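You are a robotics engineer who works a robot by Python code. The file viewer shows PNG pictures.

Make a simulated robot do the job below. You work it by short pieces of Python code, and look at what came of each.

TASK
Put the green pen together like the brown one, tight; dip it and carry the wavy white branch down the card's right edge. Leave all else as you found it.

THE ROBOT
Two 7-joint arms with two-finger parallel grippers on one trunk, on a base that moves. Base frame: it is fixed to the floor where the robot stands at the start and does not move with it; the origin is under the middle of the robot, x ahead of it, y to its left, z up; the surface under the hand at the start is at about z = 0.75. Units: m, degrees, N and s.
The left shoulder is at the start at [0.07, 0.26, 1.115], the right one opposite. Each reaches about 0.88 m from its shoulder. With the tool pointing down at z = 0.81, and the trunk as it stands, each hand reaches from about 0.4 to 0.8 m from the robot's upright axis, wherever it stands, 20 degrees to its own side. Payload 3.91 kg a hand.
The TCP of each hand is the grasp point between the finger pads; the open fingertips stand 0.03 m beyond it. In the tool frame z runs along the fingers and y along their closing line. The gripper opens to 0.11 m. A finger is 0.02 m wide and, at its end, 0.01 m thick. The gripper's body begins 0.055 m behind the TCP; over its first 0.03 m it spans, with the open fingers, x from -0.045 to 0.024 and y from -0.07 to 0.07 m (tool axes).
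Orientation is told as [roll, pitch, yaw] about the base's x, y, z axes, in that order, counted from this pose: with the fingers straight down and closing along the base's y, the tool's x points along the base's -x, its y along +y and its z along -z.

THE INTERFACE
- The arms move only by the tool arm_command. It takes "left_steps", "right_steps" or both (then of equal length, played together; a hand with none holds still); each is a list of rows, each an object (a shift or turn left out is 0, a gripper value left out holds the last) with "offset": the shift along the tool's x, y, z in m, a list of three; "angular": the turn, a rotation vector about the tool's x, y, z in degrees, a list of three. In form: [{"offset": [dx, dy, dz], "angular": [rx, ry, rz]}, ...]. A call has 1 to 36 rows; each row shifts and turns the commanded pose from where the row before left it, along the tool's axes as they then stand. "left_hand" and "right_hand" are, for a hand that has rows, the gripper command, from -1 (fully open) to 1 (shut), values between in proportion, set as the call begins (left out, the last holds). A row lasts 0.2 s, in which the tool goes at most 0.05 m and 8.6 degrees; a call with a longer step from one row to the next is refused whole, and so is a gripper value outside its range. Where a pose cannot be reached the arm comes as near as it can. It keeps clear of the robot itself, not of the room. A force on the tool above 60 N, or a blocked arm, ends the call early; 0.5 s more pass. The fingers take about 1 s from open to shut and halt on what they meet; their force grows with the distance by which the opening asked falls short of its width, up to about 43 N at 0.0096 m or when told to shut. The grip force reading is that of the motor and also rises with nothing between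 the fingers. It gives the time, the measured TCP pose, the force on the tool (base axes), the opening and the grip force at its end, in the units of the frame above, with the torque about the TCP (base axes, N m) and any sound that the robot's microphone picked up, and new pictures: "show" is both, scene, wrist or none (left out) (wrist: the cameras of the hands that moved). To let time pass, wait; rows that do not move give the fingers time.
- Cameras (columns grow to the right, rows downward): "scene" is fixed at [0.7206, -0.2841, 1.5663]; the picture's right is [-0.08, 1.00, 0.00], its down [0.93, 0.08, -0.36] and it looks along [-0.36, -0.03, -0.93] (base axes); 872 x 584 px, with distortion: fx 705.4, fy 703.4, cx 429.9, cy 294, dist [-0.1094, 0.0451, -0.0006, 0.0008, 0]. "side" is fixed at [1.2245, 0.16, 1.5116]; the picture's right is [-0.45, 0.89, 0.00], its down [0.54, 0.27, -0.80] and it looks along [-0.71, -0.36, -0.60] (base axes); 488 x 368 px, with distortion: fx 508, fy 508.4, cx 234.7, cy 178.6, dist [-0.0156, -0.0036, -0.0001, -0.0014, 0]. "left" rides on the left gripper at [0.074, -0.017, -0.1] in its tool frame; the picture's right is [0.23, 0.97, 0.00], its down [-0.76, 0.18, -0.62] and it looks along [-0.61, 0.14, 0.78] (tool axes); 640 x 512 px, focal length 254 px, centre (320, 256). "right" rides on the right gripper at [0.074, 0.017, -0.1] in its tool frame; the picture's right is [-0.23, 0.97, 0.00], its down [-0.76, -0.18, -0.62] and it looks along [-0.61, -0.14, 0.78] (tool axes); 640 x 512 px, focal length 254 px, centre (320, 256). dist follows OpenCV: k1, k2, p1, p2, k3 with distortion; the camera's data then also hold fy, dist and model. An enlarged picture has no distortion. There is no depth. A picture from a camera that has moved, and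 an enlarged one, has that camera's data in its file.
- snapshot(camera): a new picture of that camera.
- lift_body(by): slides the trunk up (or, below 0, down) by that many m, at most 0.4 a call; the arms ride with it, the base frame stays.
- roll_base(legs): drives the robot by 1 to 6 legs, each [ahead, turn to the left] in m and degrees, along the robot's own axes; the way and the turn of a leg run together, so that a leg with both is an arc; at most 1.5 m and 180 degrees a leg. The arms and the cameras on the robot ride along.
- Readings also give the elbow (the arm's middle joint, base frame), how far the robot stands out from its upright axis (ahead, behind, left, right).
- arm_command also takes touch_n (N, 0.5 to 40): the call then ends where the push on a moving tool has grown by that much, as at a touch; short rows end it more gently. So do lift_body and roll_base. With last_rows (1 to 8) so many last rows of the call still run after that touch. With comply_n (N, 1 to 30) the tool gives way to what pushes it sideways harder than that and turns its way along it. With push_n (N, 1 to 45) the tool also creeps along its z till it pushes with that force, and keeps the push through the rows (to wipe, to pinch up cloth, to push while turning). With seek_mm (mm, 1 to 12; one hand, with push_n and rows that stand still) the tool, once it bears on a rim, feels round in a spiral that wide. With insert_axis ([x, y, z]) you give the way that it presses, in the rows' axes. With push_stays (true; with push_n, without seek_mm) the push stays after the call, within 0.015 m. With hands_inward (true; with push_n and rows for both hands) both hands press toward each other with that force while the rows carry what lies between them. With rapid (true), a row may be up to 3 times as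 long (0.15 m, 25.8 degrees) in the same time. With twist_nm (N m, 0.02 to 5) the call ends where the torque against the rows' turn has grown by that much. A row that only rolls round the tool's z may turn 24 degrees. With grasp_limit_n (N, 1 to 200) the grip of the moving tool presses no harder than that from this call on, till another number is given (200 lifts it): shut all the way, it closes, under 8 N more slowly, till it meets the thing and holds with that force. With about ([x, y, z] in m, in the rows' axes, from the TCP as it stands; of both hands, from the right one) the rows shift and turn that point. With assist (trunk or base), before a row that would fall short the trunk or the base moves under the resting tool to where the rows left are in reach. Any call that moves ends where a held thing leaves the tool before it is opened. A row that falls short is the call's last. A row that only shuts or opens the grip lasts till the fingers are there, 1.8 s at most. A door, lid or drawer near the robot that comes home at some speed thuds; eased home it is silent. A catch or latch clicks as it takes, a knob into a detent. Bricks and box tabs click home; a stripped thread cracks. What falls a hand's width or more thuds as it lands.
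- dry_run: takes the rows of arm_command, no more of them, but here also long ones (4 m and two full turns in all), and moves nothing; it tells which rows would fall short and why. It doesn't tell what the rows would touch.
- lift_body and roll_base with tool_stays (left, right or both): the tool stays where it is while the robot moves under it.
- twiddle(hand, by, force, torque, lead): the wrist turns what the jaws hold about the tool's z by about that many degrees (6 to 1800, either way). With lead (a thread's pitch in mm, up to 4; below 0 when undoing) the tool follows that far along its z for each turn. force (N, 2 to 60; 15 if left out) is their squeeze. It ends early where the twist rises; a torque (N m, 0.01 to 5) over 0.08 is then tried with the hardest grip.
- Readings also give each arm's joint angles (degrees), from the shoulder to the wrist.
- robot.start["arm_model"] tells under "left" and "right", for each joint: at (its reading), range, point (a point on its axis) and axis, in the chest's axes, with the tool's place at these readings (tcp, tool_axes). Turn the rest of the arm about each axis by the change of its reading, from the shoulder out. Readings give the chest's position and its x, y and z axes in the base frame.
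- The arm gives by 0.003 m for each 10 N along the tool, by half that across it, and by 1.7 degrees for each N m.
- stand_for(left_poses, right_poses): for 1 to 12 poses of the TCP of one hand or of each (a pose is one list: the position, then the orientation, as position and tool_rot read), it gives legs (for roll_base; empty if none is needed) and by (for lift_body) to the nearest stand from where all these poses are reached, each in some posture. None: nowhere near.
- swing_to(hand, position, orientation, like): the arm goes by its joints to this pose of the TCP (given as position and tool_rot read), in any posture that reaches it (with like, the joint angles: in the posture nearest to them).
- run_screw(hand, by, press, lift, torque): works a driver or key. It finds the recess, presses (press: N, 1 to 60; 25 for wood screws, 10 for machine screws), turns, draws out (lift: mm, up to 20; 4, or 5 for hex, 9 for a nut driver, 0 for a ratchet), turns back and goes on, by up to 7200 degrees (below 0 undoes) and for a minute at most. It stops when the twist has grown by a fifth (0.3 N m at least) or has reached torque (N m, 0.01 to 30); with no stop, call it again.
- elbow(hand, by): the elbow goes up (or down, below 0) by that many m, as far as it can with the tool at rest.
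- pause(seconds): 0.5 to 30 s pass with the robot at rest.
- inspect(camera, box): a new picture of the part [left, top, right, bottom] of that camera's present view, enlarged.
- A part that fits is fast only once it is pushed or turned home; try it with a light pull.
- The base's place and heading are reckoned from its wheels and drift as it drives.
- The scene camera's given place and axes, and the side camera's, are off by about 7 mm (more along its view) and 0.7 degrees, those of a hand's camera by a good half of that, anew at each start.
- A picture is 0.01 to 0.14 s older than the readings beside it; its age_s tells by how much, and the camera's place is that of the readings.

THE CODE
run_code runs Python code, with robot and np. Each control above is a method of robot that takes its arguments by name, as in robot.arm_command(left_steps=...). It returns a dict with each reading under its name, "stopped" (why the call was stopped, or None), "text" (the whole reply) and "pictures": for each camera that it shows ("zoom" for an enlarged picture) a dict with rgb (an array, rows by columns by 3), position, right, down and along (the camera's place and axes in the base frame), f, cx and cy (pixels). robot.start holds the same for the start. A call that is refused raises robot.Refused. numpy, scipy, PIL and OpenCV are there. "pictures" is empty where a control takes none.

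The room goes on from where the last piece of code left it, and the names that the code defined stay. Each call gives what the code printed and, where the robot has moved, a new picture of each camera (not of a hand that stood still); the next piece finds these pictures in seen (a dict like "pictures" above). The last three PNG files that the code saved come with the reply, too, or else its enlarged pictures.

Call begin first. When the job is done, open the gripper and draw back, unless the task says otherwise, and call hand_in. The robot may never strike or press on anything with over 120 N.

Request:
begin()

```text
The code runs in /workdir/runs/start0.
clock: 0.0
left_position: [0.3127, -0.0543, 0.9913]
left_tool_rot: [0.0, 0.1, 0.0]
left_ft_force: [0.6, -0.4, -0.7]
left_ft_torque: [0.0, 0.02, 0.02]
left_width: 0.1097
left_finger_force: 0.0
left_joint angles: [123.1, -8.5, -91.2, 118.1, -67.8, 25.5, -138.6]
left_elbow: [0.3792, 0.1715, 1.3148]
right_position: [0.3703, -0.5352, 0.9904]
right_tool_rot: [0.0, 0.0, 0.0]
right_ft_force: [-0.3, 0.3, -0.7]
right_ft_torque: [-0.06, 0.03, -0.04]
right_width: 0.1099
right_finger_force: 0.1
right_joint angles: [-11.0, 119.3, 9.4, 115.0, -74.3, 24.5, 123.8]
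right_elbow: [0.1352, -0.5901, 1.2935]
trunk travel left (down, up): [-0.625, 0.315]
robot x, y, heading: [-0.0029, 0.0028, 0.0]
stands out: [0.463, 0.284, 0.325, 0.67]
chest position: [0.0003, -0.0002, 1.1148]
chest axes: [[1.0, 0.0, -0.0001], [0.0, 1.0, 0.0003], [0.0001, -0.0003, 1.0]]
at 0 s; pictures: scene, right, left, side
```

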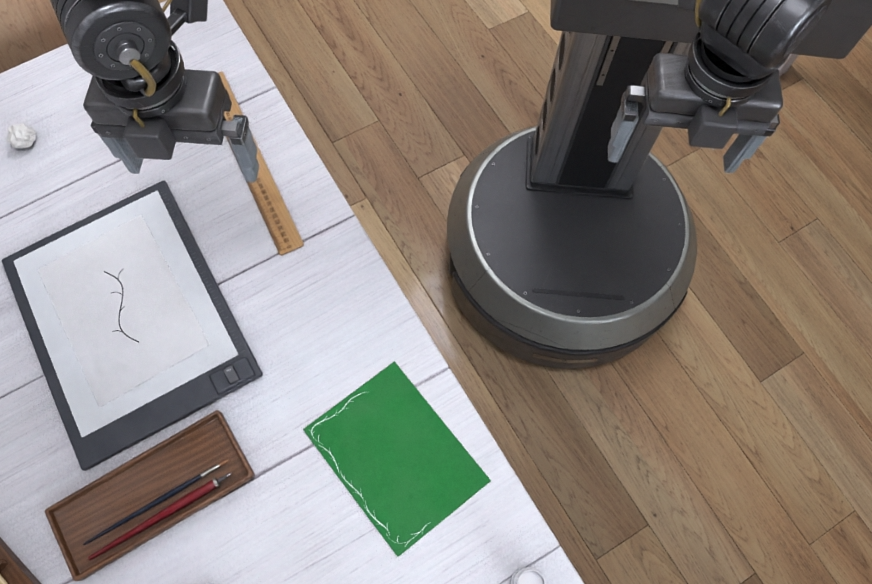

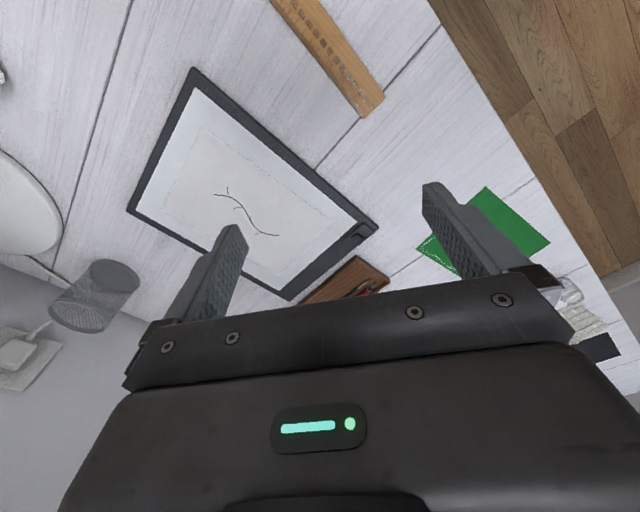

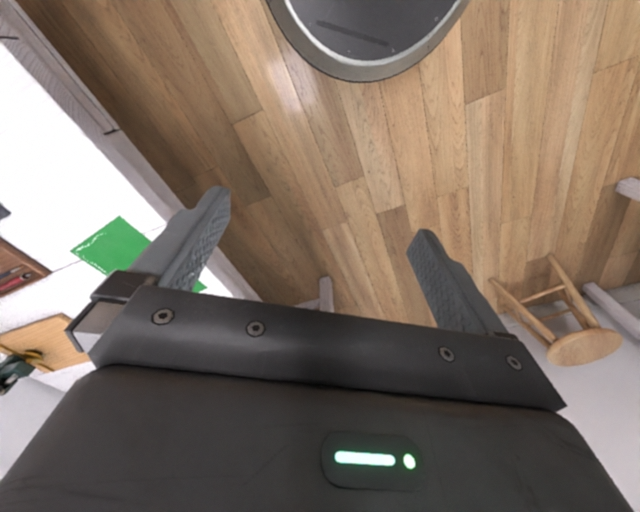

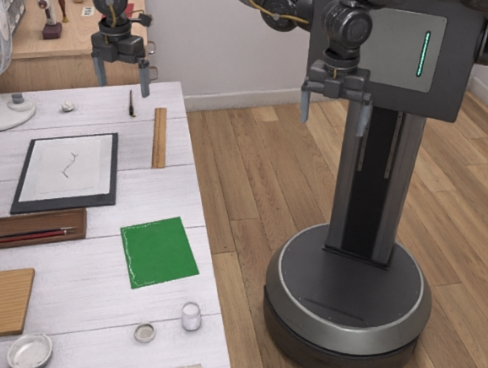

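```python
import numpy as np, cv2
from PIL import Image
print(robot.start.keys())
print(robot.start['arm_model'])
for k,v in robot.start['pictures'].items():
    print(k,{a:b for a,b in v.items() if a!='rgb'})
def save(p,name):
    Image.fromarray(p['rgb'] if isinstance(p,dict) else p).save(name)
r=robot.inspect(camera='scene',box=[280,340,520,584]); save(r['pictures']['zoom'],'z1.png'); print(r['text'])
r=robot.inspect(camera='side',box=[0,190,244,368]); save(r['pictures']['zoom'],'z2.png')
r=robot.inspect(camera='scene',box=[30,390,290,584]); save(r['pictures']['zoom'],'z3.png')
```

```text
dict_keys(['stopped', 'text', 'clock', 'left_position', 'left_tool_rot', 'left_ft_force', 'left_ft_torque', 'left_width', 'left_finger_force', 'left_joint angles', 'left_elbow', 'right_position', 'right_tool_rot', 'right_ft_force', 'right_ft_torque', 'right_width', 'right_finger_force', 'right_joint angles', 'right_elbow', 'trunk travel left (down, up)', 'robot x, y, heading', 'stands out', 'chest position', 'chest axes', 'pictures', 'arm_model'])
{'left': {'at': [123.13, -8.53, -91.19, 118.15, -67.77, 25.49, -138.56], 'range': [[-66.0, 170.0], [-23.0, 147.0], [-147.0, 147.0], [2.0, 144.0], [-84.0, 84.0], [-115.0, 115.0], [-172.0, 172.0]], 'point': [[0.0699, 0.1881, 0.0], [0.0699, 0.2605, 0.0], [0.1639, 0.2436, 0.0614], [0.3797, 0.1737, 0.2016], [0.2869, -0.0309, 0.1356], [0.312, -0.0529, 0.0656], [0.312, -0.0529, 0.0106]], 'axis': [[0.0, -1.0, 0.0003], [-0.5467, 0.0002, 0.8373], [-0.8281, 0.1482, -0.5407], [0.5492, 0.0203, -0.8355], [-0.6769, 0.5971, -0.4304], [0.6614, 0.75, 0.0002], [-0.0002, -0.0001, 1.0]], 'slides': [False, False, False, False, False, False, False], 'tcp': [0.312, -0.0529, -0.1244], 'tool_axes': [[-1.0, -0.0005, -0.0002], [-0.0005, 1.0, 0.0001], [0.0002, 0.0001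, -1.0]]}, 'right': {'at': [-10.95, 119.3, 9.39, 114.99, -74.3, 24.52, 123.75], 'range': [[-66.0, 170.0], [-23.0, 147.0], [-147.0, 147.0], [2.0, 144.0], [-84.0, 84.0], [-115.0, 115.0], [-172.0, 172.0]], 'point': [[0.0699, -0.1875, 0.0001], [0.0699, -0.2598, 0.0002], [0.0804, -0.3588, 0.0547], [0.1359, -0.5873, 0.1806], [0.3519, -0.5085, 0.1363], [0.3697, -0.5353, 0.0658], [0.3697, -0.5353, 0.0108]], 'axis': [[0.0, -1.0, 0.0003], [-0.9818, 0.0001, 0.1899], [0.0929, -0.872, 0.4807], [0.0032, 0.483, 0.8756], [0.5049, -0.7566, 0.4155], [0.8319, 0.555, -0.0003], [0.0001, -0.0006, -1.0]], 'slides': [False, False, False, False, False, False, False], 'tcp': [0.3697, -0.5354, -0.1242], 'tool_axes': [[-1.0, 0.0008, -0.0001], [0.0008, 1.0, -0.0006], [0.0001, -0.0006, -1.0]]}}
scene {'position': array([ 0.7206, -0.2841,  1.5663]), 'right': array([-0.0833,  0.9965,  0.    ]), 'down': array([ 0.9293,  0.0777, -0.3612]), 'along': array([-0.3599, -0.0301, -0.9325]), 'f': 705.4, 'cx': 429.9, 'cy': 294.0, 'fy': 703.4, 'dist': array([-0.1094,  0.0451, -0.0006,  0.0008,  0.    ]), 'model': 'radial', 'age_s': 0.111}
right {'position': array([ 0.2963, -0.5195,  1.0912]), 'right': array([ 0.2279,  0.9737, -0.0027]), 'down': array([ 0.7611, -0.1765,  0.6242]), 'along': array([ 0.6072, -0.1444, -0.7813]), 'f': 254.5, 'cx': 320.0, 'cy': 256.0, 'age_s': 0.036}
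left {'position': array([ 0.2389, -0.072 ,  1.0905]), 'right': array([-2.292e-01,  9.733e-01,  3.000e-04]), 'down': array([0.7618, 0.1791, 0.6227]), 'along': array([ 0.606 ,  0.143 , -0.7825]), 'f': 254.5, 'cx': 320.0, 'cy': 256.0, 'age_s': 0.038}
side {'position': array([1.2245, 0.16  , 1.5116]), 'right': array([-0.4483,  0.8939,  0.    ]), 'down': array([ 0.5378,  0.2697, -0.7988]), 'along': array([-0.714 , -0.3581, -0.6017]), 'f': 508.0, 'cx': 234.7, 'cy': 178.6, 'fy': 508.4, 'dist': array([-0.0156, -0.0036, -0.0001, -0.0014,  0.    ]), 'model': 'radial', 'age_s': 0.099}
2.32 times; it has an f, cx and cy of its own
at 0 s; pictures: z1.png, z2.png, z3.png
```

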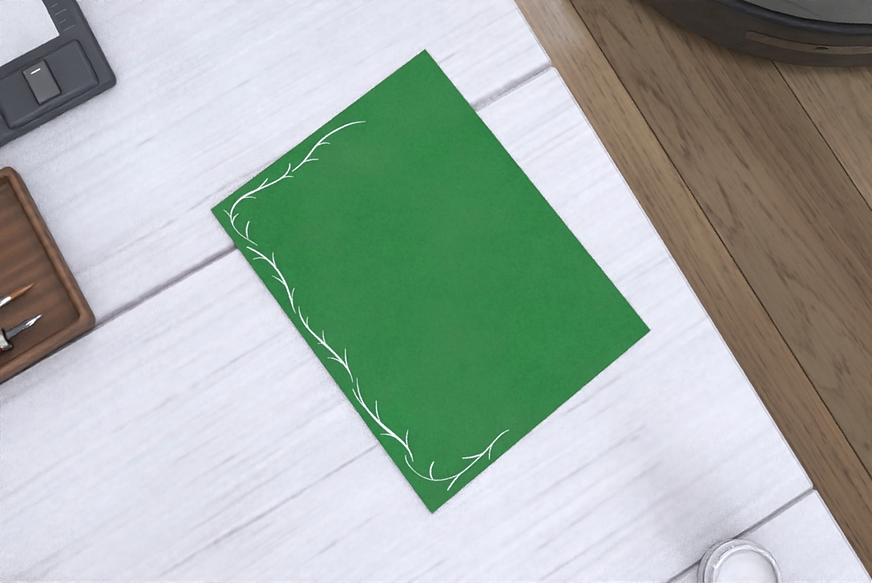

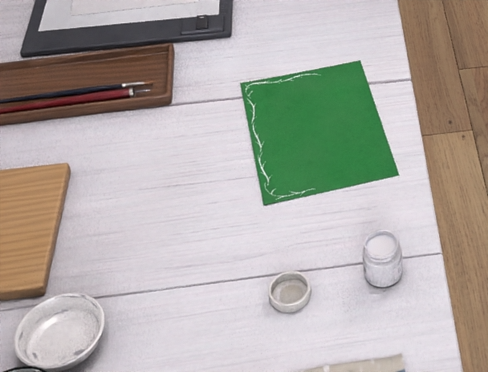

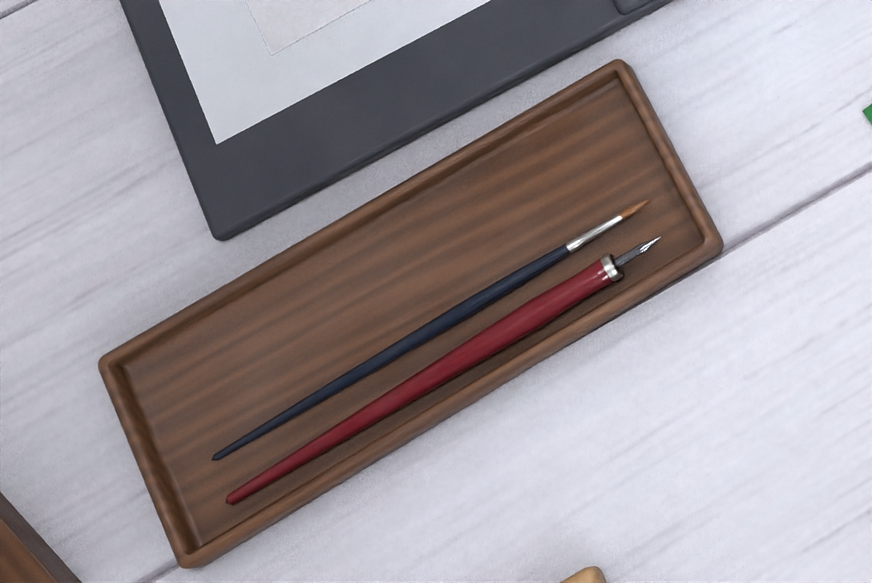

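```python
r=robot.inspect(camera='side',box=[80,70,200,160]); save(r['pictures']['zoom'],'z1.png'); print(r['text'])
r=robot.inspect(camera='right',box=[500,240,640,400]); save(r['pictures']['zoom'],'z2.png')
r=robot.inspect(camera='left',box=[0,230,200,420]); save(r['pictures']['zoom'],'z3.png')
```

```text
4.07 times; it has an f, cx and cy of its own
at 0 s; pictures: z1.png, z2.png, z3.png
```

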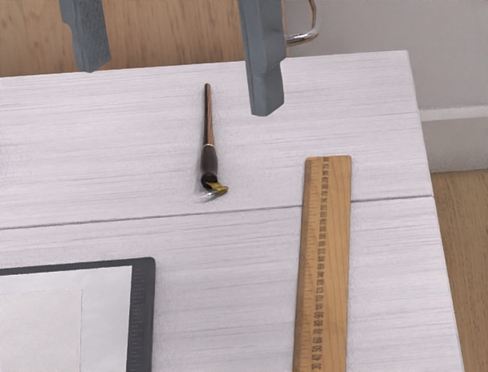

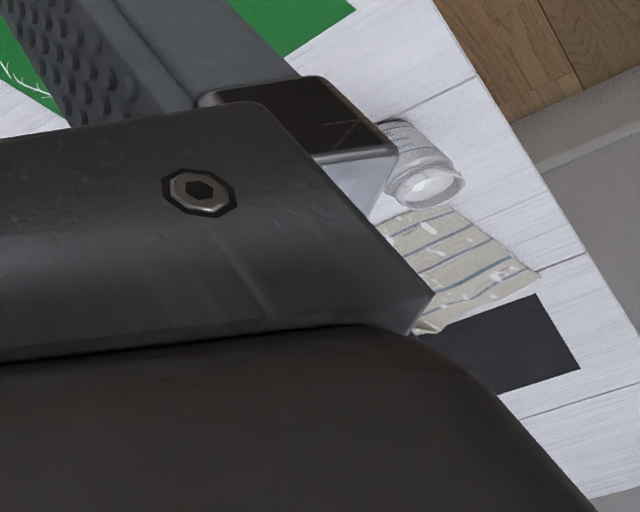

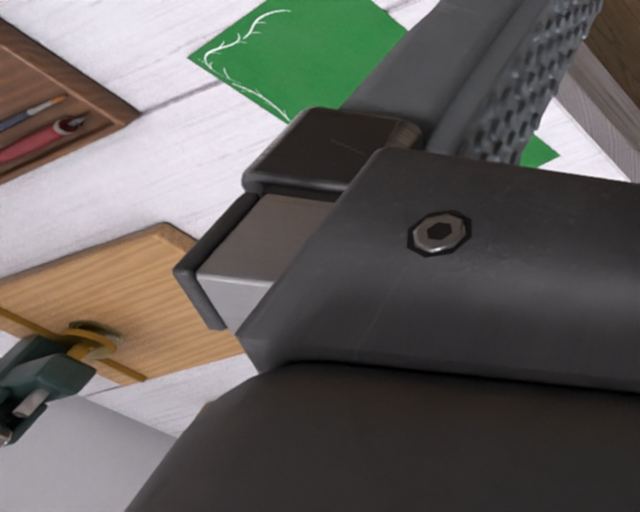

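```python
from scipy.spatial.transform import Rotation as Rot
def ray(p,u,v):
    fx=p['f']; fy=p.get('fy',fx)
    if 'dist' in p and p['dist'] is not None:
        K=np.array([[fx,0,p['cx']],[0,fy,p['cy']],[0,0,1.]])
        x,y=cv2.undistortPoints(np.array([[[u,v]]],float),K,np.array(p['dist'],float))[0,0]
    else:
        x=(u-p['cx'])/fx; y=(v-p['cy'])/fy
    d=x*np.array(p['right'])+y*np.array(p['down'])+np.array(p['along'])
    return np.array(p['position']),d/np.linalg.norm(d)
def onz(p,u,v,z=0.75):
    o,d=ray(p,u,v); return o+d*(z-o[2])/d[2]
def proj(p,X):
    X=np.array(X,float)-np.array(p['position'])
    c=np.array([X@p['right'],X@p['down'],X@p['along']])
    fx=p['f']; fy=p.get('fy',fx)
    x,y=c[0]/c[2],c[1]/c[2]
    if 'dist' in p and p['dist'] is not None:
        k1,k2,p1,p2,k3=p['dist']; r2=x*x+y*y; s=1+k1*r2+k2*r2*r2+k3*r2**3
        x,y=x*s+2*p1*x*y+p2*(r2+2*x*x), y*s+p1*(r2+2*y*y)+2*p2*x*y
    return np.array([p['cx']+fx*x,p['cy']+fy*y])
def tri(obs):
    A=np.zeros((3,3));b=np.zeros(3);L=[]
    for p,u,v in obs:
        o,d=ray(p,u,v); M=np.eye(3)-np.outer(d,d); A+=M; b+=M@o; L.append((o,M))
    X=np.linalg.solve(A,b)
    return X,[round(float(np.linalg.norm(M@(X-o)))*1000,2) for o,M in L]
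np.set_printoptions(precision=4,suppress=True)
S=robot.start['pictures']
for n,(u,v) in dict(edge1=(225,0),edge2=(583,584),c1=(394,362),c2=(490,481),c3=(399,556),c4=(303,430),jar=(528,580)).items():
    print(n,onz(S['scene'],u,v))
for n,(u,v) in dict(edge1=(182,82),edge2=(230,367),c1=(180,217),c2=(199,274),c3=(132,289),c4=(120,227),jar=(191,327),lid=(145,335),brown=(131,105),bowl=(30,352),board=(33,270)).items():
    print(n,onz(S['side'],u,v))
for n,(u,v) in dict(black=(626,320),black2=(617,304),cloth=(598,285),cloth2=(618,300)).items(): print(n,onz(S['right'],u,v))
print(onz(S['left'],30,355))
```

```text
edge1 [-0.0499 -0.6631  0.75  ]
edge2 [ 0.731  -0.1157  0.75  ]
c1 [ 0.4964 -0.346   0.75  ]
c2 [ 0.6272 -0.2236  0.75  ]
c3 [ 0.7171 -0.3186  0.75  ]
c4 [ 0.5874 -0.4434  0.75  ]
jar [ 0.731 -0.176  0.75 ]
edge1 [-0.0786 -0.69    0.75  ]
edge2 [ 0.792  -0.0655  0.75  ]
c1 [ 0.5054 -0.3392  0.75  ]
c2 [ 0.6353 -0.2152  0.75  ]
c3 [ 0.727  -0.3117  0.75  ]
c4 [ 0.5935 -0.4403  0.75  ]
jar [ 0.7519 -0.1648  0.75  ]
lid [ 0.8031 -0.2289  0.75  ]
brown [ 0.127  -0.7483  0.75  ]
bowl [ 0.921  -0.3856  0.75  ]
board [ 0.7762 -0.5192  0.75  ]
black [0.8795 0.0144 0.75  ]
black2 [ 0.8166 -0.0289  0.75  ]
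cloth [ 0.7474 -0.0893  0.75  ]
cloth2 [ 0.8035 -0.0327  0.75  ]
[ 0.9717 -0.6366  0.75  ]
at 0 s; pictures: none, as the robot has not moved
```

```python
R0=np.diag([-1.,1,-1])
def rpy2R(r): return Rot.from_euler('xyz',r,degrees=True).as_matrix()@R0
def R2rpy(R): return Rot.from_matrix(R@R0).as_euler('xyz',degrees=True)
last=dict(robot.start)
def upd(r):
    global last
    for k,v in r.items():
        if k not in('pictures',): last[k]=v
    return r
def pose(h): return np.array(last[h+'_position'],float),rpy2R(last[h+'_tool_rot'])
def rows_to(p,R,p1,R1,step=0.03,ang=6,n=None):
    rv=Rot.from_matrix(R.T@R1).as_rotvec()
    if n is None: n=max(1,int(np.ceil(max(np.linalg.norm(p1-p)/step,np.degrees(np.linalg.norm(rv))/ang))))
    rows=[];Rc=R.copy()
    for i in range(n):
        rows.append({'offset':[float(x) for x in Rc.T@((p1-p)/n)],'angular':[float(x) for x in np.degrees(rv/n)]})
        Rc=Rc@Rot.from_rotvec(rv/n).as_matrix()
    return rows
def st(h,r=None):
    r=r or last
    print(h,'p',r[h+'_position'],'rot',r[h+'_tool_rot'],'F',r[h+'_ft_force'],'w',r[h+'_width'],'gf',r[h+'_finger_force'],'J',r[h+'_joint angles'],'stop',r.get('stopped'))
def go(h,p1=None,R1=None,step=0.03,ang=6,quiet=False,**kw):
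    p,R=pose(h)
    p1=p if p1 is None else np.array(p1,float)
    R1=R if R1 is None else (np.array(R1) if np.shape(R1)==(3,3) else rpy2R(R1))
    rows=rows_to(p,R,p1,R1,step,ang)
    for i in range(0,len(rows),36):
        r=upd(robot.arm_command(**{h+'_steps':rows[i:i+36]},**kw))
        if r['stopped']: break
    if not quiet: st(h)
    return r
def dry(h,p1,R1):
    p,R=pose(h); R1=(np.array(R1) if np.shape(R1)==(3,3) else rpy2R(R1))
    rows=rows_to(p,R,np.array(p1,float),R1,n=12)
    r=robot.dry_run(**{h+'_steps':rows}); print(r['text']); return r
dry('left',[0.58,0.0,1.08],[0,0,-20])
```

```text
left hand would fall short: row 10, 11, 12 (row 10: joint 3, 7 at its end (1 is at the shoulder); short by 0.013 m and 1.0 degrees; another posture of the arm reaches the last pose; with assist the robot looks for a place from which the rows are in reach)
at 0 s; pictures: scene, side
```

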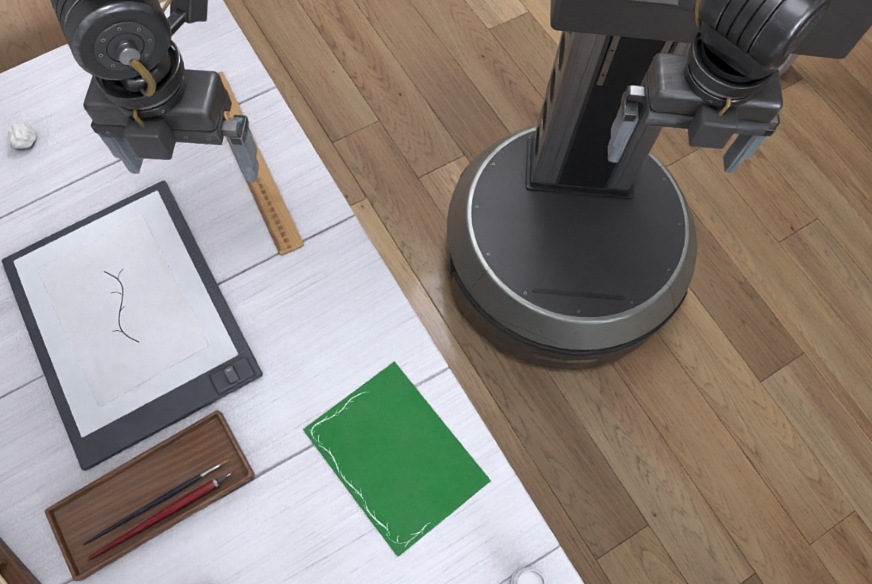

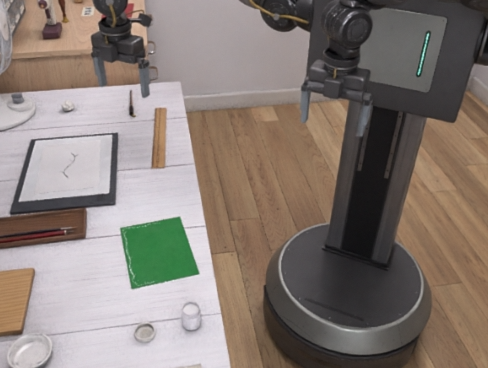

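```python
AM=robot.start['arm_model']
def fk_chest(h,q,allpts=False):
    m=AM[h]; T=np.eye(4); pts=[]
    for i in range(7):
        a=np.array(m['axis'][i]); a=a/np.linalg.norm(a); p=np.array(m['point'][i])
        pts.append((T@np.r_[p,1])[:3])
        Ri=Rot.from_rotvec(a*np.radians(q[i]-m['at'][i])).as_matrix()
        Ti=np.eye(4);Ti[:3,:3]=Ri;Ti[:3,3]=p-Ri@p
        T=T@Ti
    P=(T@np.r_[m['tcp'],1])[:3]; R=T[:3,:3]@np.array(m['tool_axes']).T
    return (P,R,pts) if allpts else (P,R)
def chest():
    return np.array(last['chest position']),np.array(last['chest axes']).T
def fk(h,q,ch=None):
    c,C=ch or chest(); P,R,pts=fk_chest(h,q,True); return c+C@P,C@R,[c+C@x for x in pts]
from scipy.optimize import least_squares
def ik(h,p,R,q0,ch=None,w=0.002):
    rg=np.array(AM[h]['range']); mid=rg.mean(1); half=(rg[:,1]-rg[:,0])/2
    def f(q):
        P,RR,_=fk(h,q,ch)
        return np.r_[(P-p)*10,Rot.from_matrix(R.T@RR).as_rotvec()*3,w*((q-mid)/half)**3*5]
    s=least_squares(f,np.clip(q0,rg[:,0]+1,rg[:,1]-1),bounds=(rg[:,0],rg[:,1]))
    P,RR,pts=fk(h,s.x,ch)
    return s.x,np.linalg.norm(P-p),np.degrees(np.linalg.norm(Rot.from_matrix(R.T@RR).as_rotvec())),pts[3]
P,R,pts=fk('left',[-11,119.3,-9.4,115,74.3,24.5,-123.8]); print(P,R2rpy(R),pts[3])
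rng=np.random.default_rng(0)
rg=np.array(AM['left']['range'])
for i in range(10):
    q,e,a,el=ik('left',np.array([0.58,0.02,1.05]),rpy2R([0,0,-30]),rng.uniform(rg[:,0],rg[:,1]))
    print(q.round(0),round(e,4),round(a,1),el)
```

```text
[0.4339 0.3482 1.3183] [-119.0964   16.4643    9.797 ] [0.1347 0.5928 1.2864]
[ 127.   -8. -126.   67.  -66.   50.  134.] 0.0 0.0 [0.3756 0.1813 1.3262]
[ 82. -23.  -5. 144.   2. 115.  -5.] 0.4597 18.2 [0.4185 0.11   1.0982]
[ 121.  -23.  147.   44.   84.   47. -129.] 0.06 3.3 [0.3866 0.1279 1.2776]
[-66. 147.  88. 108. -71.  19. 142.] 0.1325 21.6 [0.376  0.4405 1.2496]
[ 82. -23.  -5. 144.   2. 115.  -5.] 0.4597 18.2 [0.4185 0.11   1.0982]
[ -59.  147.   88.  130.  -66.   15. -172.] 0.174 32.5 [0.3558 0.4405 1.2883]
[ 144.  -14. -147.   87.  -10.   52. -172.] 0.0669 13.0 [0.3061 0.1542 1.3928]
[ 100.  -23.   -9.    2.   48. -115.  -56.] 0.0894 7.4 [0.4053 0.1079 1.2077]
[  98.  -19.   26.    2.  -67. -115.   58.] 0.0704 0.3 [0.4244 0.147  1.1913]
[ 100.  -23.   -9.    2.   48. -115.  -56.] 0.0894 7.4 [0.4053 0.1079 1.2077]
at 0 s; pictures: none, as the robot has not moved
```

```python
P,R,pts=fk('left',[-11,119.3,9.4,115,-74.3,24.5,123.8]); print(P,R2rpy(R),pts[3])
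def iks(h,p,R,n=30,ch=None,pr=True):
    rg=np.array(AM[h]['range']); out=[]
    for i in range(n):
        q,e,a,el=ik(h,np.array(p,float),R,rng.uniform(rg[:,0],rg[:,1]),ch)
        if e<0.002 and a<0.5 and not any(np.abs(q-o[0]).max()<8 for o in out):
            out.append((q,el,np.min(np.minimum(q-rg[:,0],rg[:,1]-q))))
    out.sort(key=lambda o:-o[2])
    if pr:
        for q,el,m in out: print('  ',q.round(0),'elbow',el.round(2),'margin',round(m))
    return out
import time;t=time.time()
iks('left',[0.55,0.15,1.0],rpy2R([0,0,0]));print(time.time()-t)
iks('left',[0.55,0.1,0.8],rpy2R([0,0,0]));
```

```text
[0.37   0.5358 0.9901] [0.0348 0.0187 0.0755] [0.1364 0.5878 1.2951]
   [ 124.   15. -119.   93.  -69.   32.  165.] elbow [0.39 0.33 1.31] margin 7
11.45602822303772
   [  97.   10. -113.   86.  -69.    8.  166.] elbow [0.45 0.3  1.15] margin 6
at 0 s; pictures: none, as the robot has not moved
```

```python
def rod(a,t):
    K=np.array([[0,-a[2],a[1]],[a[2],0,-a[0]],[-a[1],a[0],0]]); return np.eye(3)+np.sin(t)*K+(1-np.cos(t))*K@K
MM={h:dict(ax=np.array(AM[h]['axis'])/np.linalg.norm(AM[h]['axis'],axis=1)[:,None],pt=np.array(AM[h]['point']),at=np.array(AM[h]['at']),rg=np.array(AM[h]['range']),tcp=np.array(AM[h]['tcp']),ta=Rot.from_matrix(np.array(AM[h]['tool_axes']).T).as_matrix()) for h in AM}
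def fkj(h,q):
    m=MM[h];R=np.eye(3);t=np.zeros(3);A=[];Pt=[]
    for i in range(7):
        A.append(R@m['ax'][i]);Pt.append(R@m['pt'][i]+t)
        Ri=rod(m['ax'][i],np.radians(q[i]-m['at'][i]))
        t=t+R@(m['pt'][i]-Ri@m['pt'][i]);R=R@Ri
    P=R@m['tcp']+t;A=np.array(A);Pt=np.array(Pt)
    J=np.vstack([np.cross(A,P-Pt).T,A.T])
    return P,R@m['ta'],J,Pt
def ik(h,p,R,q0,ch=None,it=60):
    c,C=ch or chest(); p=C.T@(np.array(p)-c);R=C.T@R
    rg=MM[h]['rg'];mid=rg.mean(1);half=(rg[:,1]-rg[:,0])/2;q=np.array(q0,float)
    for k in range(it):
        P,RR,J,Pt=fkj(h,q)
        e=np.r_[p-P,0.3*cv2.Rodrigues(R@RR.T)[0].ravel()];J=J*np.array([1,1,1,.3,.3,.3])[:,None]
        Ji=J.T@np.linalg.inv(J@J.T+(1e-3 if k<it-15 else 1e-5)*np.eye(6))
        d=Ji@e
        if k<it-8: d+=(np.eye(7)-Ji@J)@(-0.15*((q-mid)/half)**5)
        d=np.degrees(d);d*=min(1,20/max(np.abs(d).max(),1e-9))
        q=np.clip(q+d,rg[:,0],rg[:,1])
    P,RR,J,Pt=fkj(h,q)
    return q,np.linalg.norm(P-p),np.degrees(np.linalg.norm(cv2.Rodrigues(R@RR.T)[0])),c+C@Pt[3]
t=time.time()
for p,r in [([0.55,0.15,1.0],[0,0,0]),([0.55,0.1,0.8],[0,0,0]),([0.55,0.1,0.8],[0,0,-60]),([0.55,0.1,0.8],[0,0,60]),([0.6,0.1,0.85],[0,-45,-30])]:
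    print(p,r); iks('left',p,rpy2R(r),n=25)
print(time.time()-t)
```

```text
[0.55, 0.15, 1.0] [0, 0, 0]
   [ 122.   16. -115.   92.  -73.   30.  164.] elbow [0.39 0.34 1.3 ] margin 8
[0.55, 0.1, 0.8] [0, 0, 0]
   [  93.   11. -106.   84.  -75.    4.  164.] elbow [0.45 0.3  1.13] margin 8
[0.55, 0.1, 0.8] [0, 0, -60]
   [  97.   10. -113.   86.  -68.    8.  106.] elbow [0.45 0.3  1.15] margin 16
[0.55, 0.1, 0.8] [0, 0, 60]
   [  99.    9. -118.   87.  -64.   11. -132.] elbow [0.45 0.29 1.16] margin 20
[0.6, 0.1, 0.85] [0, -45, -30]
   [ 76.  32. -84. 109. -53. -40. 118.] elbow [0.4  0.44 1.04] margin 31
   [ 71.  32. -75. 109. -58. -42. 116.] elbow [0.39 0.43 1.01] margin 26
   [ 65.  30. -66. 108. -64. -44. 113.] elbow [0.39 0.43 0.98] margin 20
   [ 27. -12. -16. 109.  51. -96. -61.] elbow [0.26 0.17 0.8 ] margin 11
   [ 23. -21.  -0. 111.  11. -94. -39.] elbow [0.24 0.13 0.8 ] margin 2
   [ 23. -23.   4. 111.   0. -94. -33.] elbow [0.23 0.12 0.8 ] margin 0
11.264110088348389
at 0 s; pictures: none, as the robot has not moved
```

```python
r=upd(robot.swing_to(hand='left',position=[0.6,0.02,1.05],orientation=[0,0,-45],like=[125,5,-120,80,-70,40,120])); print(r['text'])
```

```text
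clock: 5.2
left_position: [0.6013, 0.0199, 1.0494]
left_tool_rot: [0.2, 0.1, -45.1]
left_ft_force: [0.0, 0.2, -0.1]
left_ft_torque: [0.02, 0.0, 0.03]
left_width: 0.1097
left_finger_force: 0.0
left_joint angles: [127.1, -11.4, -132.4, 60.7, -63.3, 55.2, 116.3]
left_elbow: [0.3721, 0.1651, 1.3169]
right_position: [0.3706, -0.5354, 0.9903]
right_tool_rot: [0.0, 0.0, 0.0]
right_ft_force: [-0.3, 0.2, 0.6]
right_ft_torque: [0.02, 0.01, -0.02]
right_width: 0.1099
right_finger_force: 0.1
right_joint angles: [-10.9, 119.4, 9.4, 114.9, -74.4, 24.7, 123.6]
right_elbow: [0.1342, -0.5877, 1.2943]
trunk travel left (down, up): [-0.625, 0.315]
robot x, y, heading: [-0.0029, 0.0028, 0.0]
stands out: [0.657, 0.284, 0.327, 0.669]
chest position: [-0.0, -0.0003, 1.1146]
chest axes: [[1.0, 0.0, -0.0003], [0.0, 1.0, 0.0002], [0.0003, -0.0002, 1.0]]
at 5 s; pictures: scene, left, side
```

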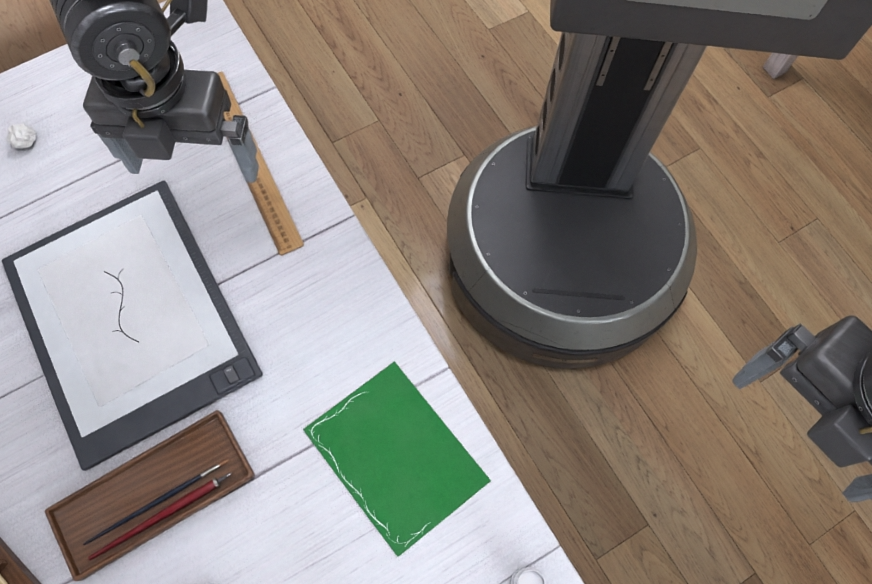

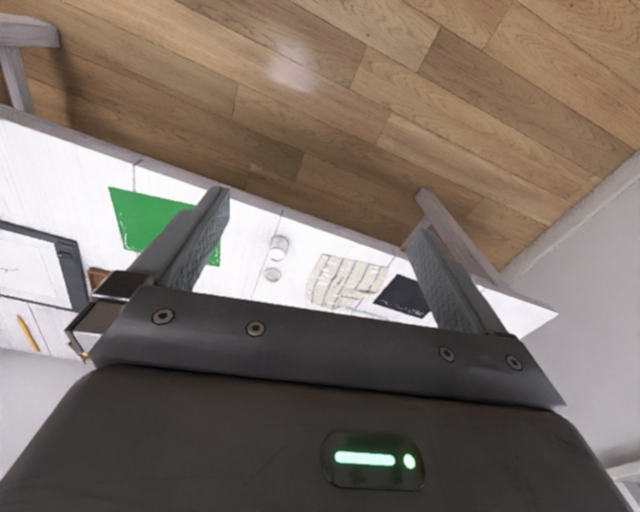

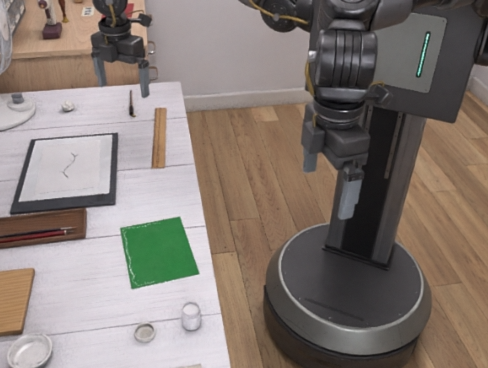

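```python
r=go('left',[0.66,-0.04,1.08],[0,-45,-45])
r=robot.inspect(camera='left',box=[160,60,480,316]); save(r['pictures']['zoom'],'z1.png')
```

```text
left p [0.6592, -0.0395, 1.0812] rot [-0.4, -45.2, -44.7] F [-0.3, 0.3, 0.1] w 0.1097 gf 0.0 J [119.8, 9.6, -111.0, 84.6, -38.4, 4.3, 130.6] stop None
at 7 s; pictures: scene, left, side, z1.png
```

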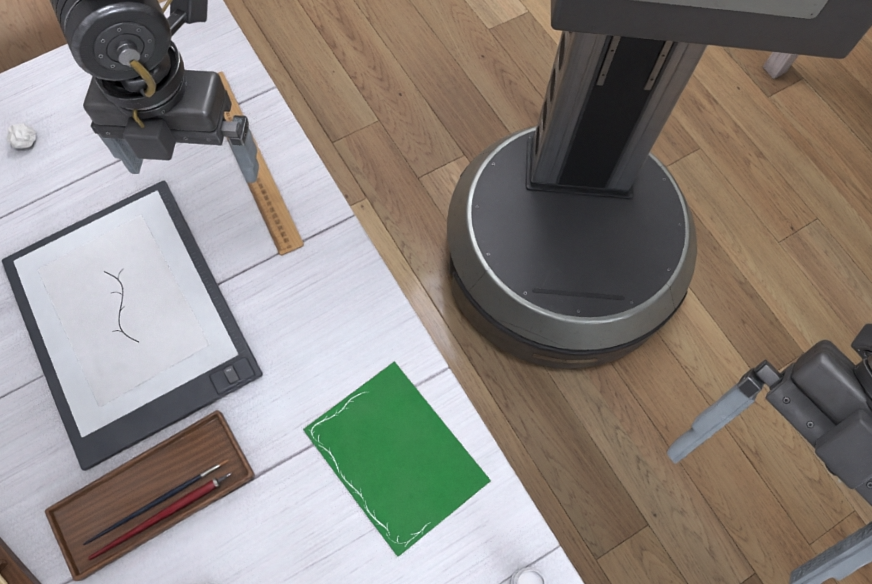

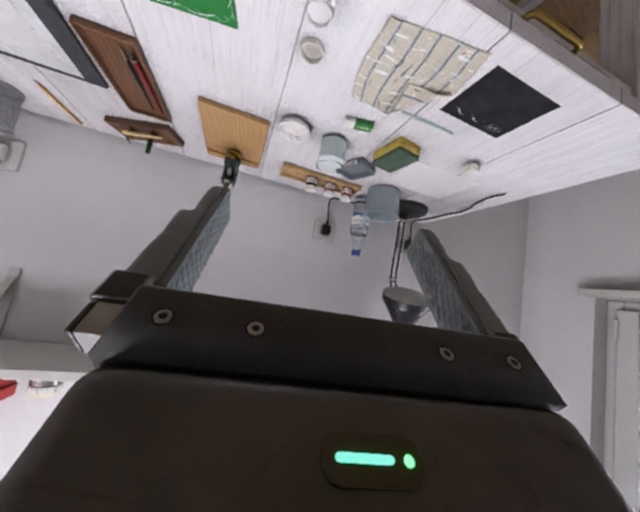

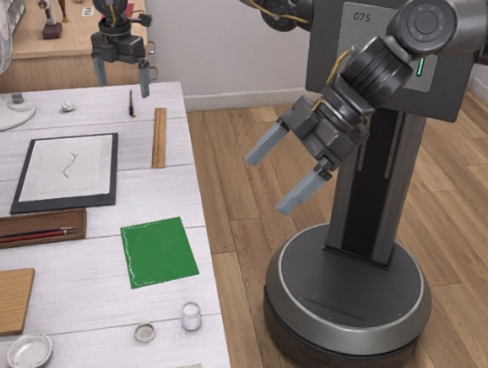

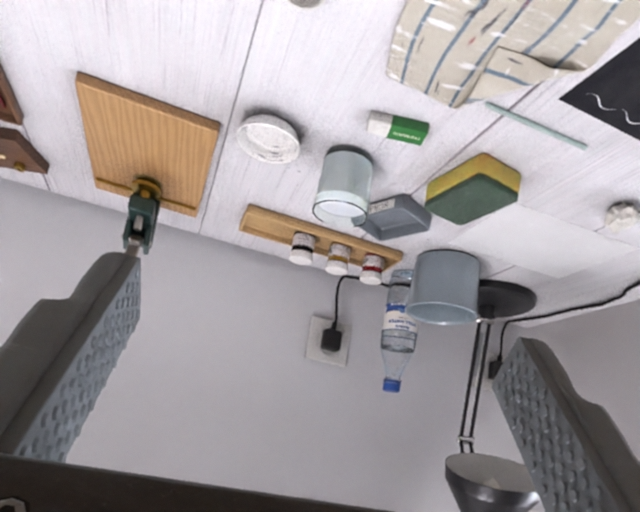

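```python
r=robot.inspect(camera='left',box=[90,90,200,178]); save(r['pictures']['zoom'],'z1.png'); Z1=r['pictures']['zoom']
r=robot.inspect(camera='left',box=[180,90,305,190]); save(r['pictures']['zoom'],'z2.png')
r=robot.inspect(camera='left',box=[380,40,570,192]); save(r['pictures']['zoom'],'z3.png')
```

```text
at 7 s; pictures: z1.png, z2.png, z3.png
```

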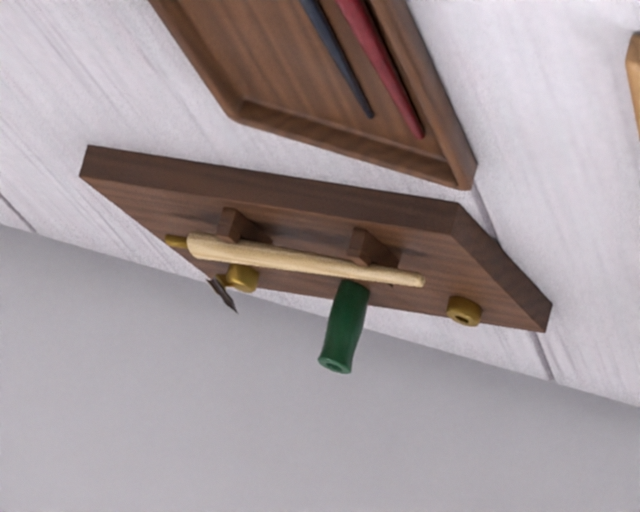

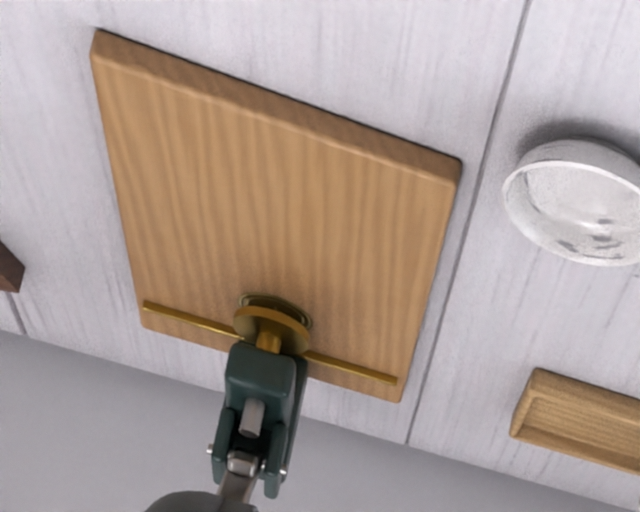

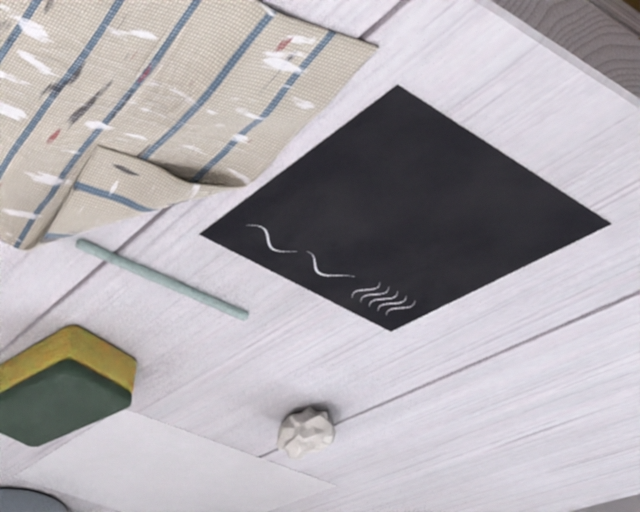

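```python
HD=np.radians(-55); ea=np.array([np.cos(HD),np.sin(HD),0]); eb=np.array([-np.sin(HD),np.cos(HD),0])
def ab(P): return np.array([P@ea,P@eb,P[2]])
def AB(a,b,z): return a*ea+b*eb+np.array([0,0,z])
for n,(u,v,z) in dict(c1=(88,146,.75),c2=(460,203,.75),c3=(552,305,.75),grip=(352,290,.765),flange=(240,280,.77),cap=(463,310,.77)).items():
    P=onz(Z1,u,v,z); print(n,P,ab(P))
L=seen['left']
for n,(u,v,z) in dict(press=(232,160,.77),jar=(322,5,.75),lid=(313,48,.75),black=(500,100,.75),rag=(410,70,.75),lamp=(412,208,.75),glass=(333,143,.75),far=(280,183,.75)).items():
    P=onz(L,u,v,z); print(n,P,ab(P))
print('brown',ab(np.array([0.127,-0.748,.75])))
```

```text
c1 [ 0.6928 -0.8414  0.75  ] [1.0866 0.0849 0.75  ]
c2 [ 0.7924 -0.6989  0.75  ] [1.027  0.2483 0.75  ]
c3 [ 0.8576 -0.7476  0.75  ] [1.1043 0.2737 0.75  ]
grip [ 0.7944 -0.8146  0.765 ] [1.1229 0.1835 0.765 ]
flange [ 0.7613 -0.8577  0.77  ] [1.1392 0.1317 0.77  ]
cap [ 0.8242 -0.7591  0.77  ] [1.0946 0.2398 0.77  ]
press [ 0.9555 -0.6489  0.77  ] [1.0796 0.4105 0.77  ]
jar [ 0.7524 -0.1759  0.75  ] [0.5756 0.5154 0.75  ]
lid [ 0.7936 -0.2216  0.75  ] [0.6368 0.523  0.75  ]
black [1.0073 0.0052 0.75  ] [0.5735 0.8281 0.75  ]
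rag [ 0.891  -0.1064  0.75  ] [0.5982 0.6688 0.75  ]
lamp [ 1.4787 -0.2693  0.75  ] [1.0688 1.0568 0.75  ]
glass [ 1.014  -0.3271  0.75  ] [0.8496 0.643  0.75  ]
far [ 1.1609 -0.6542  0.75  ] [1.2017 0.5757 0.75  ]
brown [ 0.6856 -0.325   0.75  ]
at 7 s; pictures: none, as the robot has not moved
```

```python
P=AB(0.73,-0.325,0.86); print(P)
dry('right',P,[0,0,-55]);
iks('right',P,rpy2R([0,0,-55]),n=10);
```

```text
[ 0.1525 -0.7844  0.86  ]
every row is in reach
   [ 12. 119. -71.  88. -34.  30. 137.] elbow [ 0.05 -0.61  1.27] margin 28
   [153.  55. 104.  89.  18.  32. 163.] elbow [ 0.16 -0.59  1.29] margin 9
at 7 s; pictures: scene, side
```

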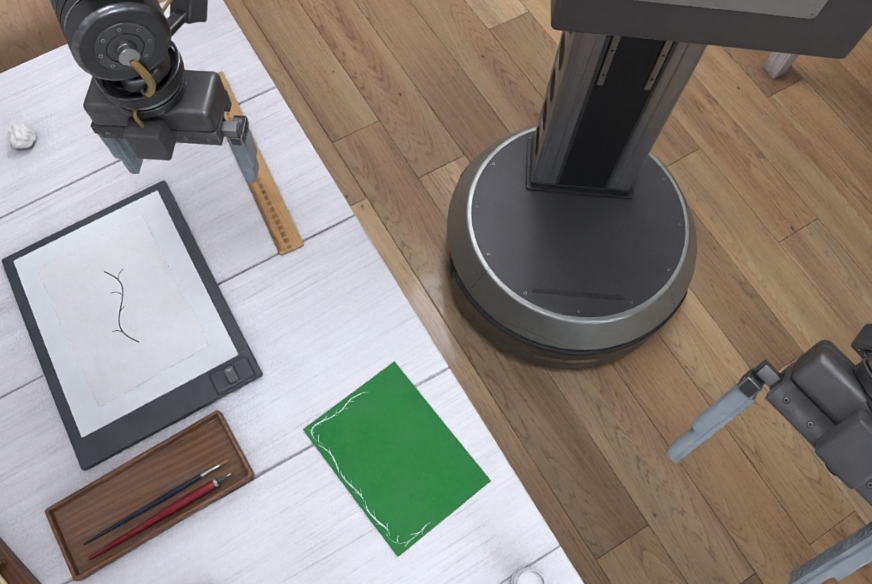

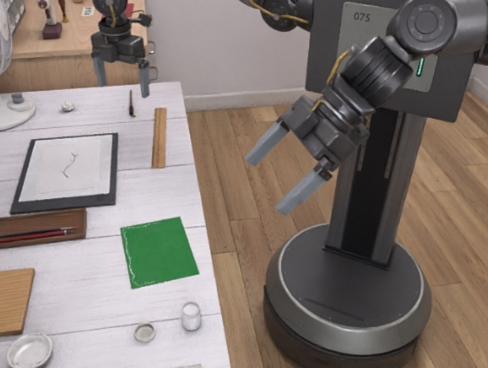

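```python
r=go('right',AB(0.70,-0.325,0.85),[0,0,-55])
def zoomat(cam,P,half,name='z1.png',p=None):
    p=p or robot.snapshot(camera=cam)['pictures'][cam]
    u,v=proj(p,P); H,W=p['rgb'].shape[:2]; hv=half*H/W
    u=np.clip(u,half,W-half); v=np.clip(v,hv,H-hv)
    z=robot.inspect(camera=cam,box=[int(round(u-half)),int(round(v-hv)),int(round(u+half)),int(round(v+hv))])['pictures']['zoom']
    if name: save(z,name)
    return z
B1=zoomat('right',AB(0.686,-0.325,0.755),150)
```

```text
right p [0.1366, -0.7598, 0.8499] rot [0.1, 0.1, -55.0] F [0.6, 1.0, -0.6] w 0.1099 gf 0.1 J [34.0, 117.8, -77.2, 92.8, -49.2, 21.1, 130.8] stop None
at 10 s; pictures: scene, right, side, z1.png
```

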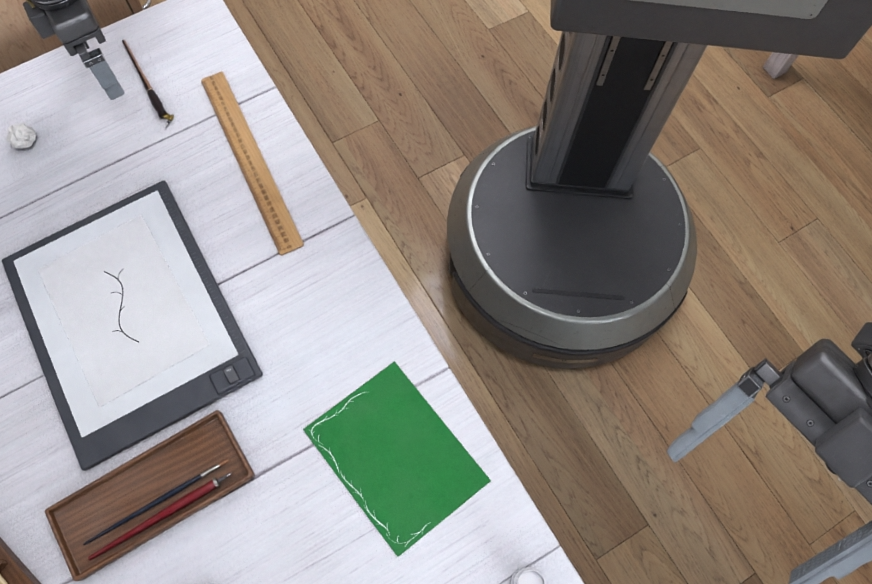

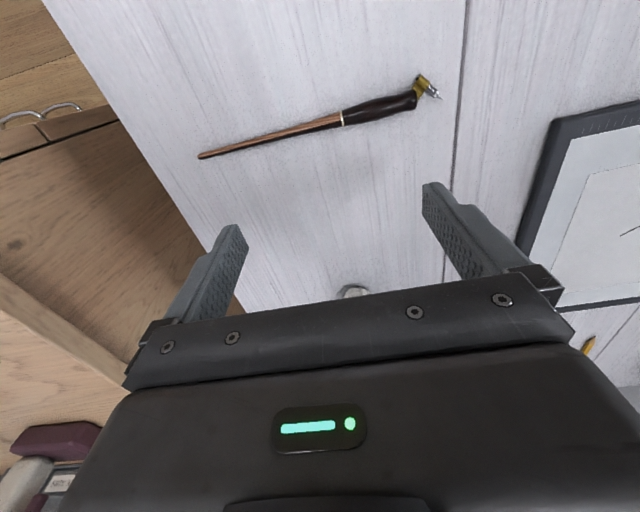

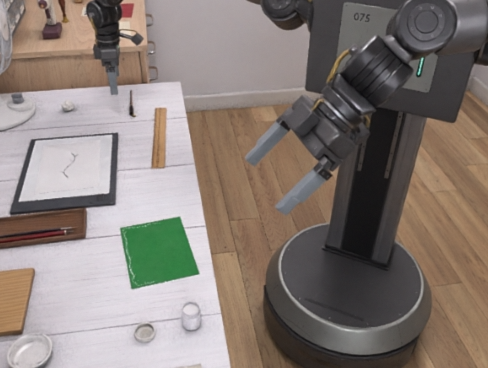

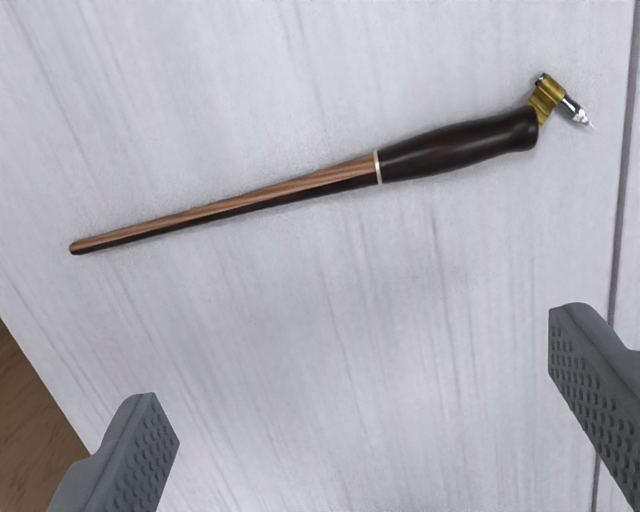

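```python
for n,(u,v) in dict(tailend=(70,248),ring=(378,167),front=(537,128),tip=(592,128),fl=(545,82)).items():
    P=onz(B1,u,v,0.757); print(n,P,ab(P))
head=onz(B1,545,110,0.757)
hb=ab(head)
r=go('right',AB(hb[0]+0.0,hb[1]-0.015,0.805),[0,0,-55])
B2=zoomat('right',head-0.015*eb,75,'z1.png')
r=go('right',AB(hb[0]+0.0,hb[1]-0.0,0.805),[0,0,-145])
B3=zoomat('right',head,60,'z2.png')
```

```text
tailend [ 0.0453 -0.7775  0.757 ] [ 0.6629 -0.4088  0.757 ]
ring [ 0.1341 -0.7145  0.757 ] [ 0.6622 -0.3     0.757 ]
front [ 0.1749 -0.6866  0.757 ] [ 0.6627 -0.2505  0.757 ]
tip [ 0.1905 -0.6802  0.757 ] [ 0.6665 -0.2341  0.757 ]
fl [ 0.1702 -0.6759  0.757 ] [ 0.6513 -0.2483  0.757 ]
right p [0.1607, -0.6895, 0.8051] rot [-0.1, 0.0, -54.8] F [-0.6, -0.3, -0.6] w 0.1099 gf 0.0 J [37.0, 115.1, -79.7, 107.0, -46.9, 8.4, 142.3] stop None
right p [0.1651, -0.6891, 0.8039] rot [0.0, 0.1, -93.9] F [-0.8, 0.2, 0.4] w 0.1099 gf 0.0 J [94.1, 114.1, -100.9, 102.5, -83.4, -3.1, 172.4] stop None
at 14 s; pictures: scene, right, side, z1.png, z2.png
```

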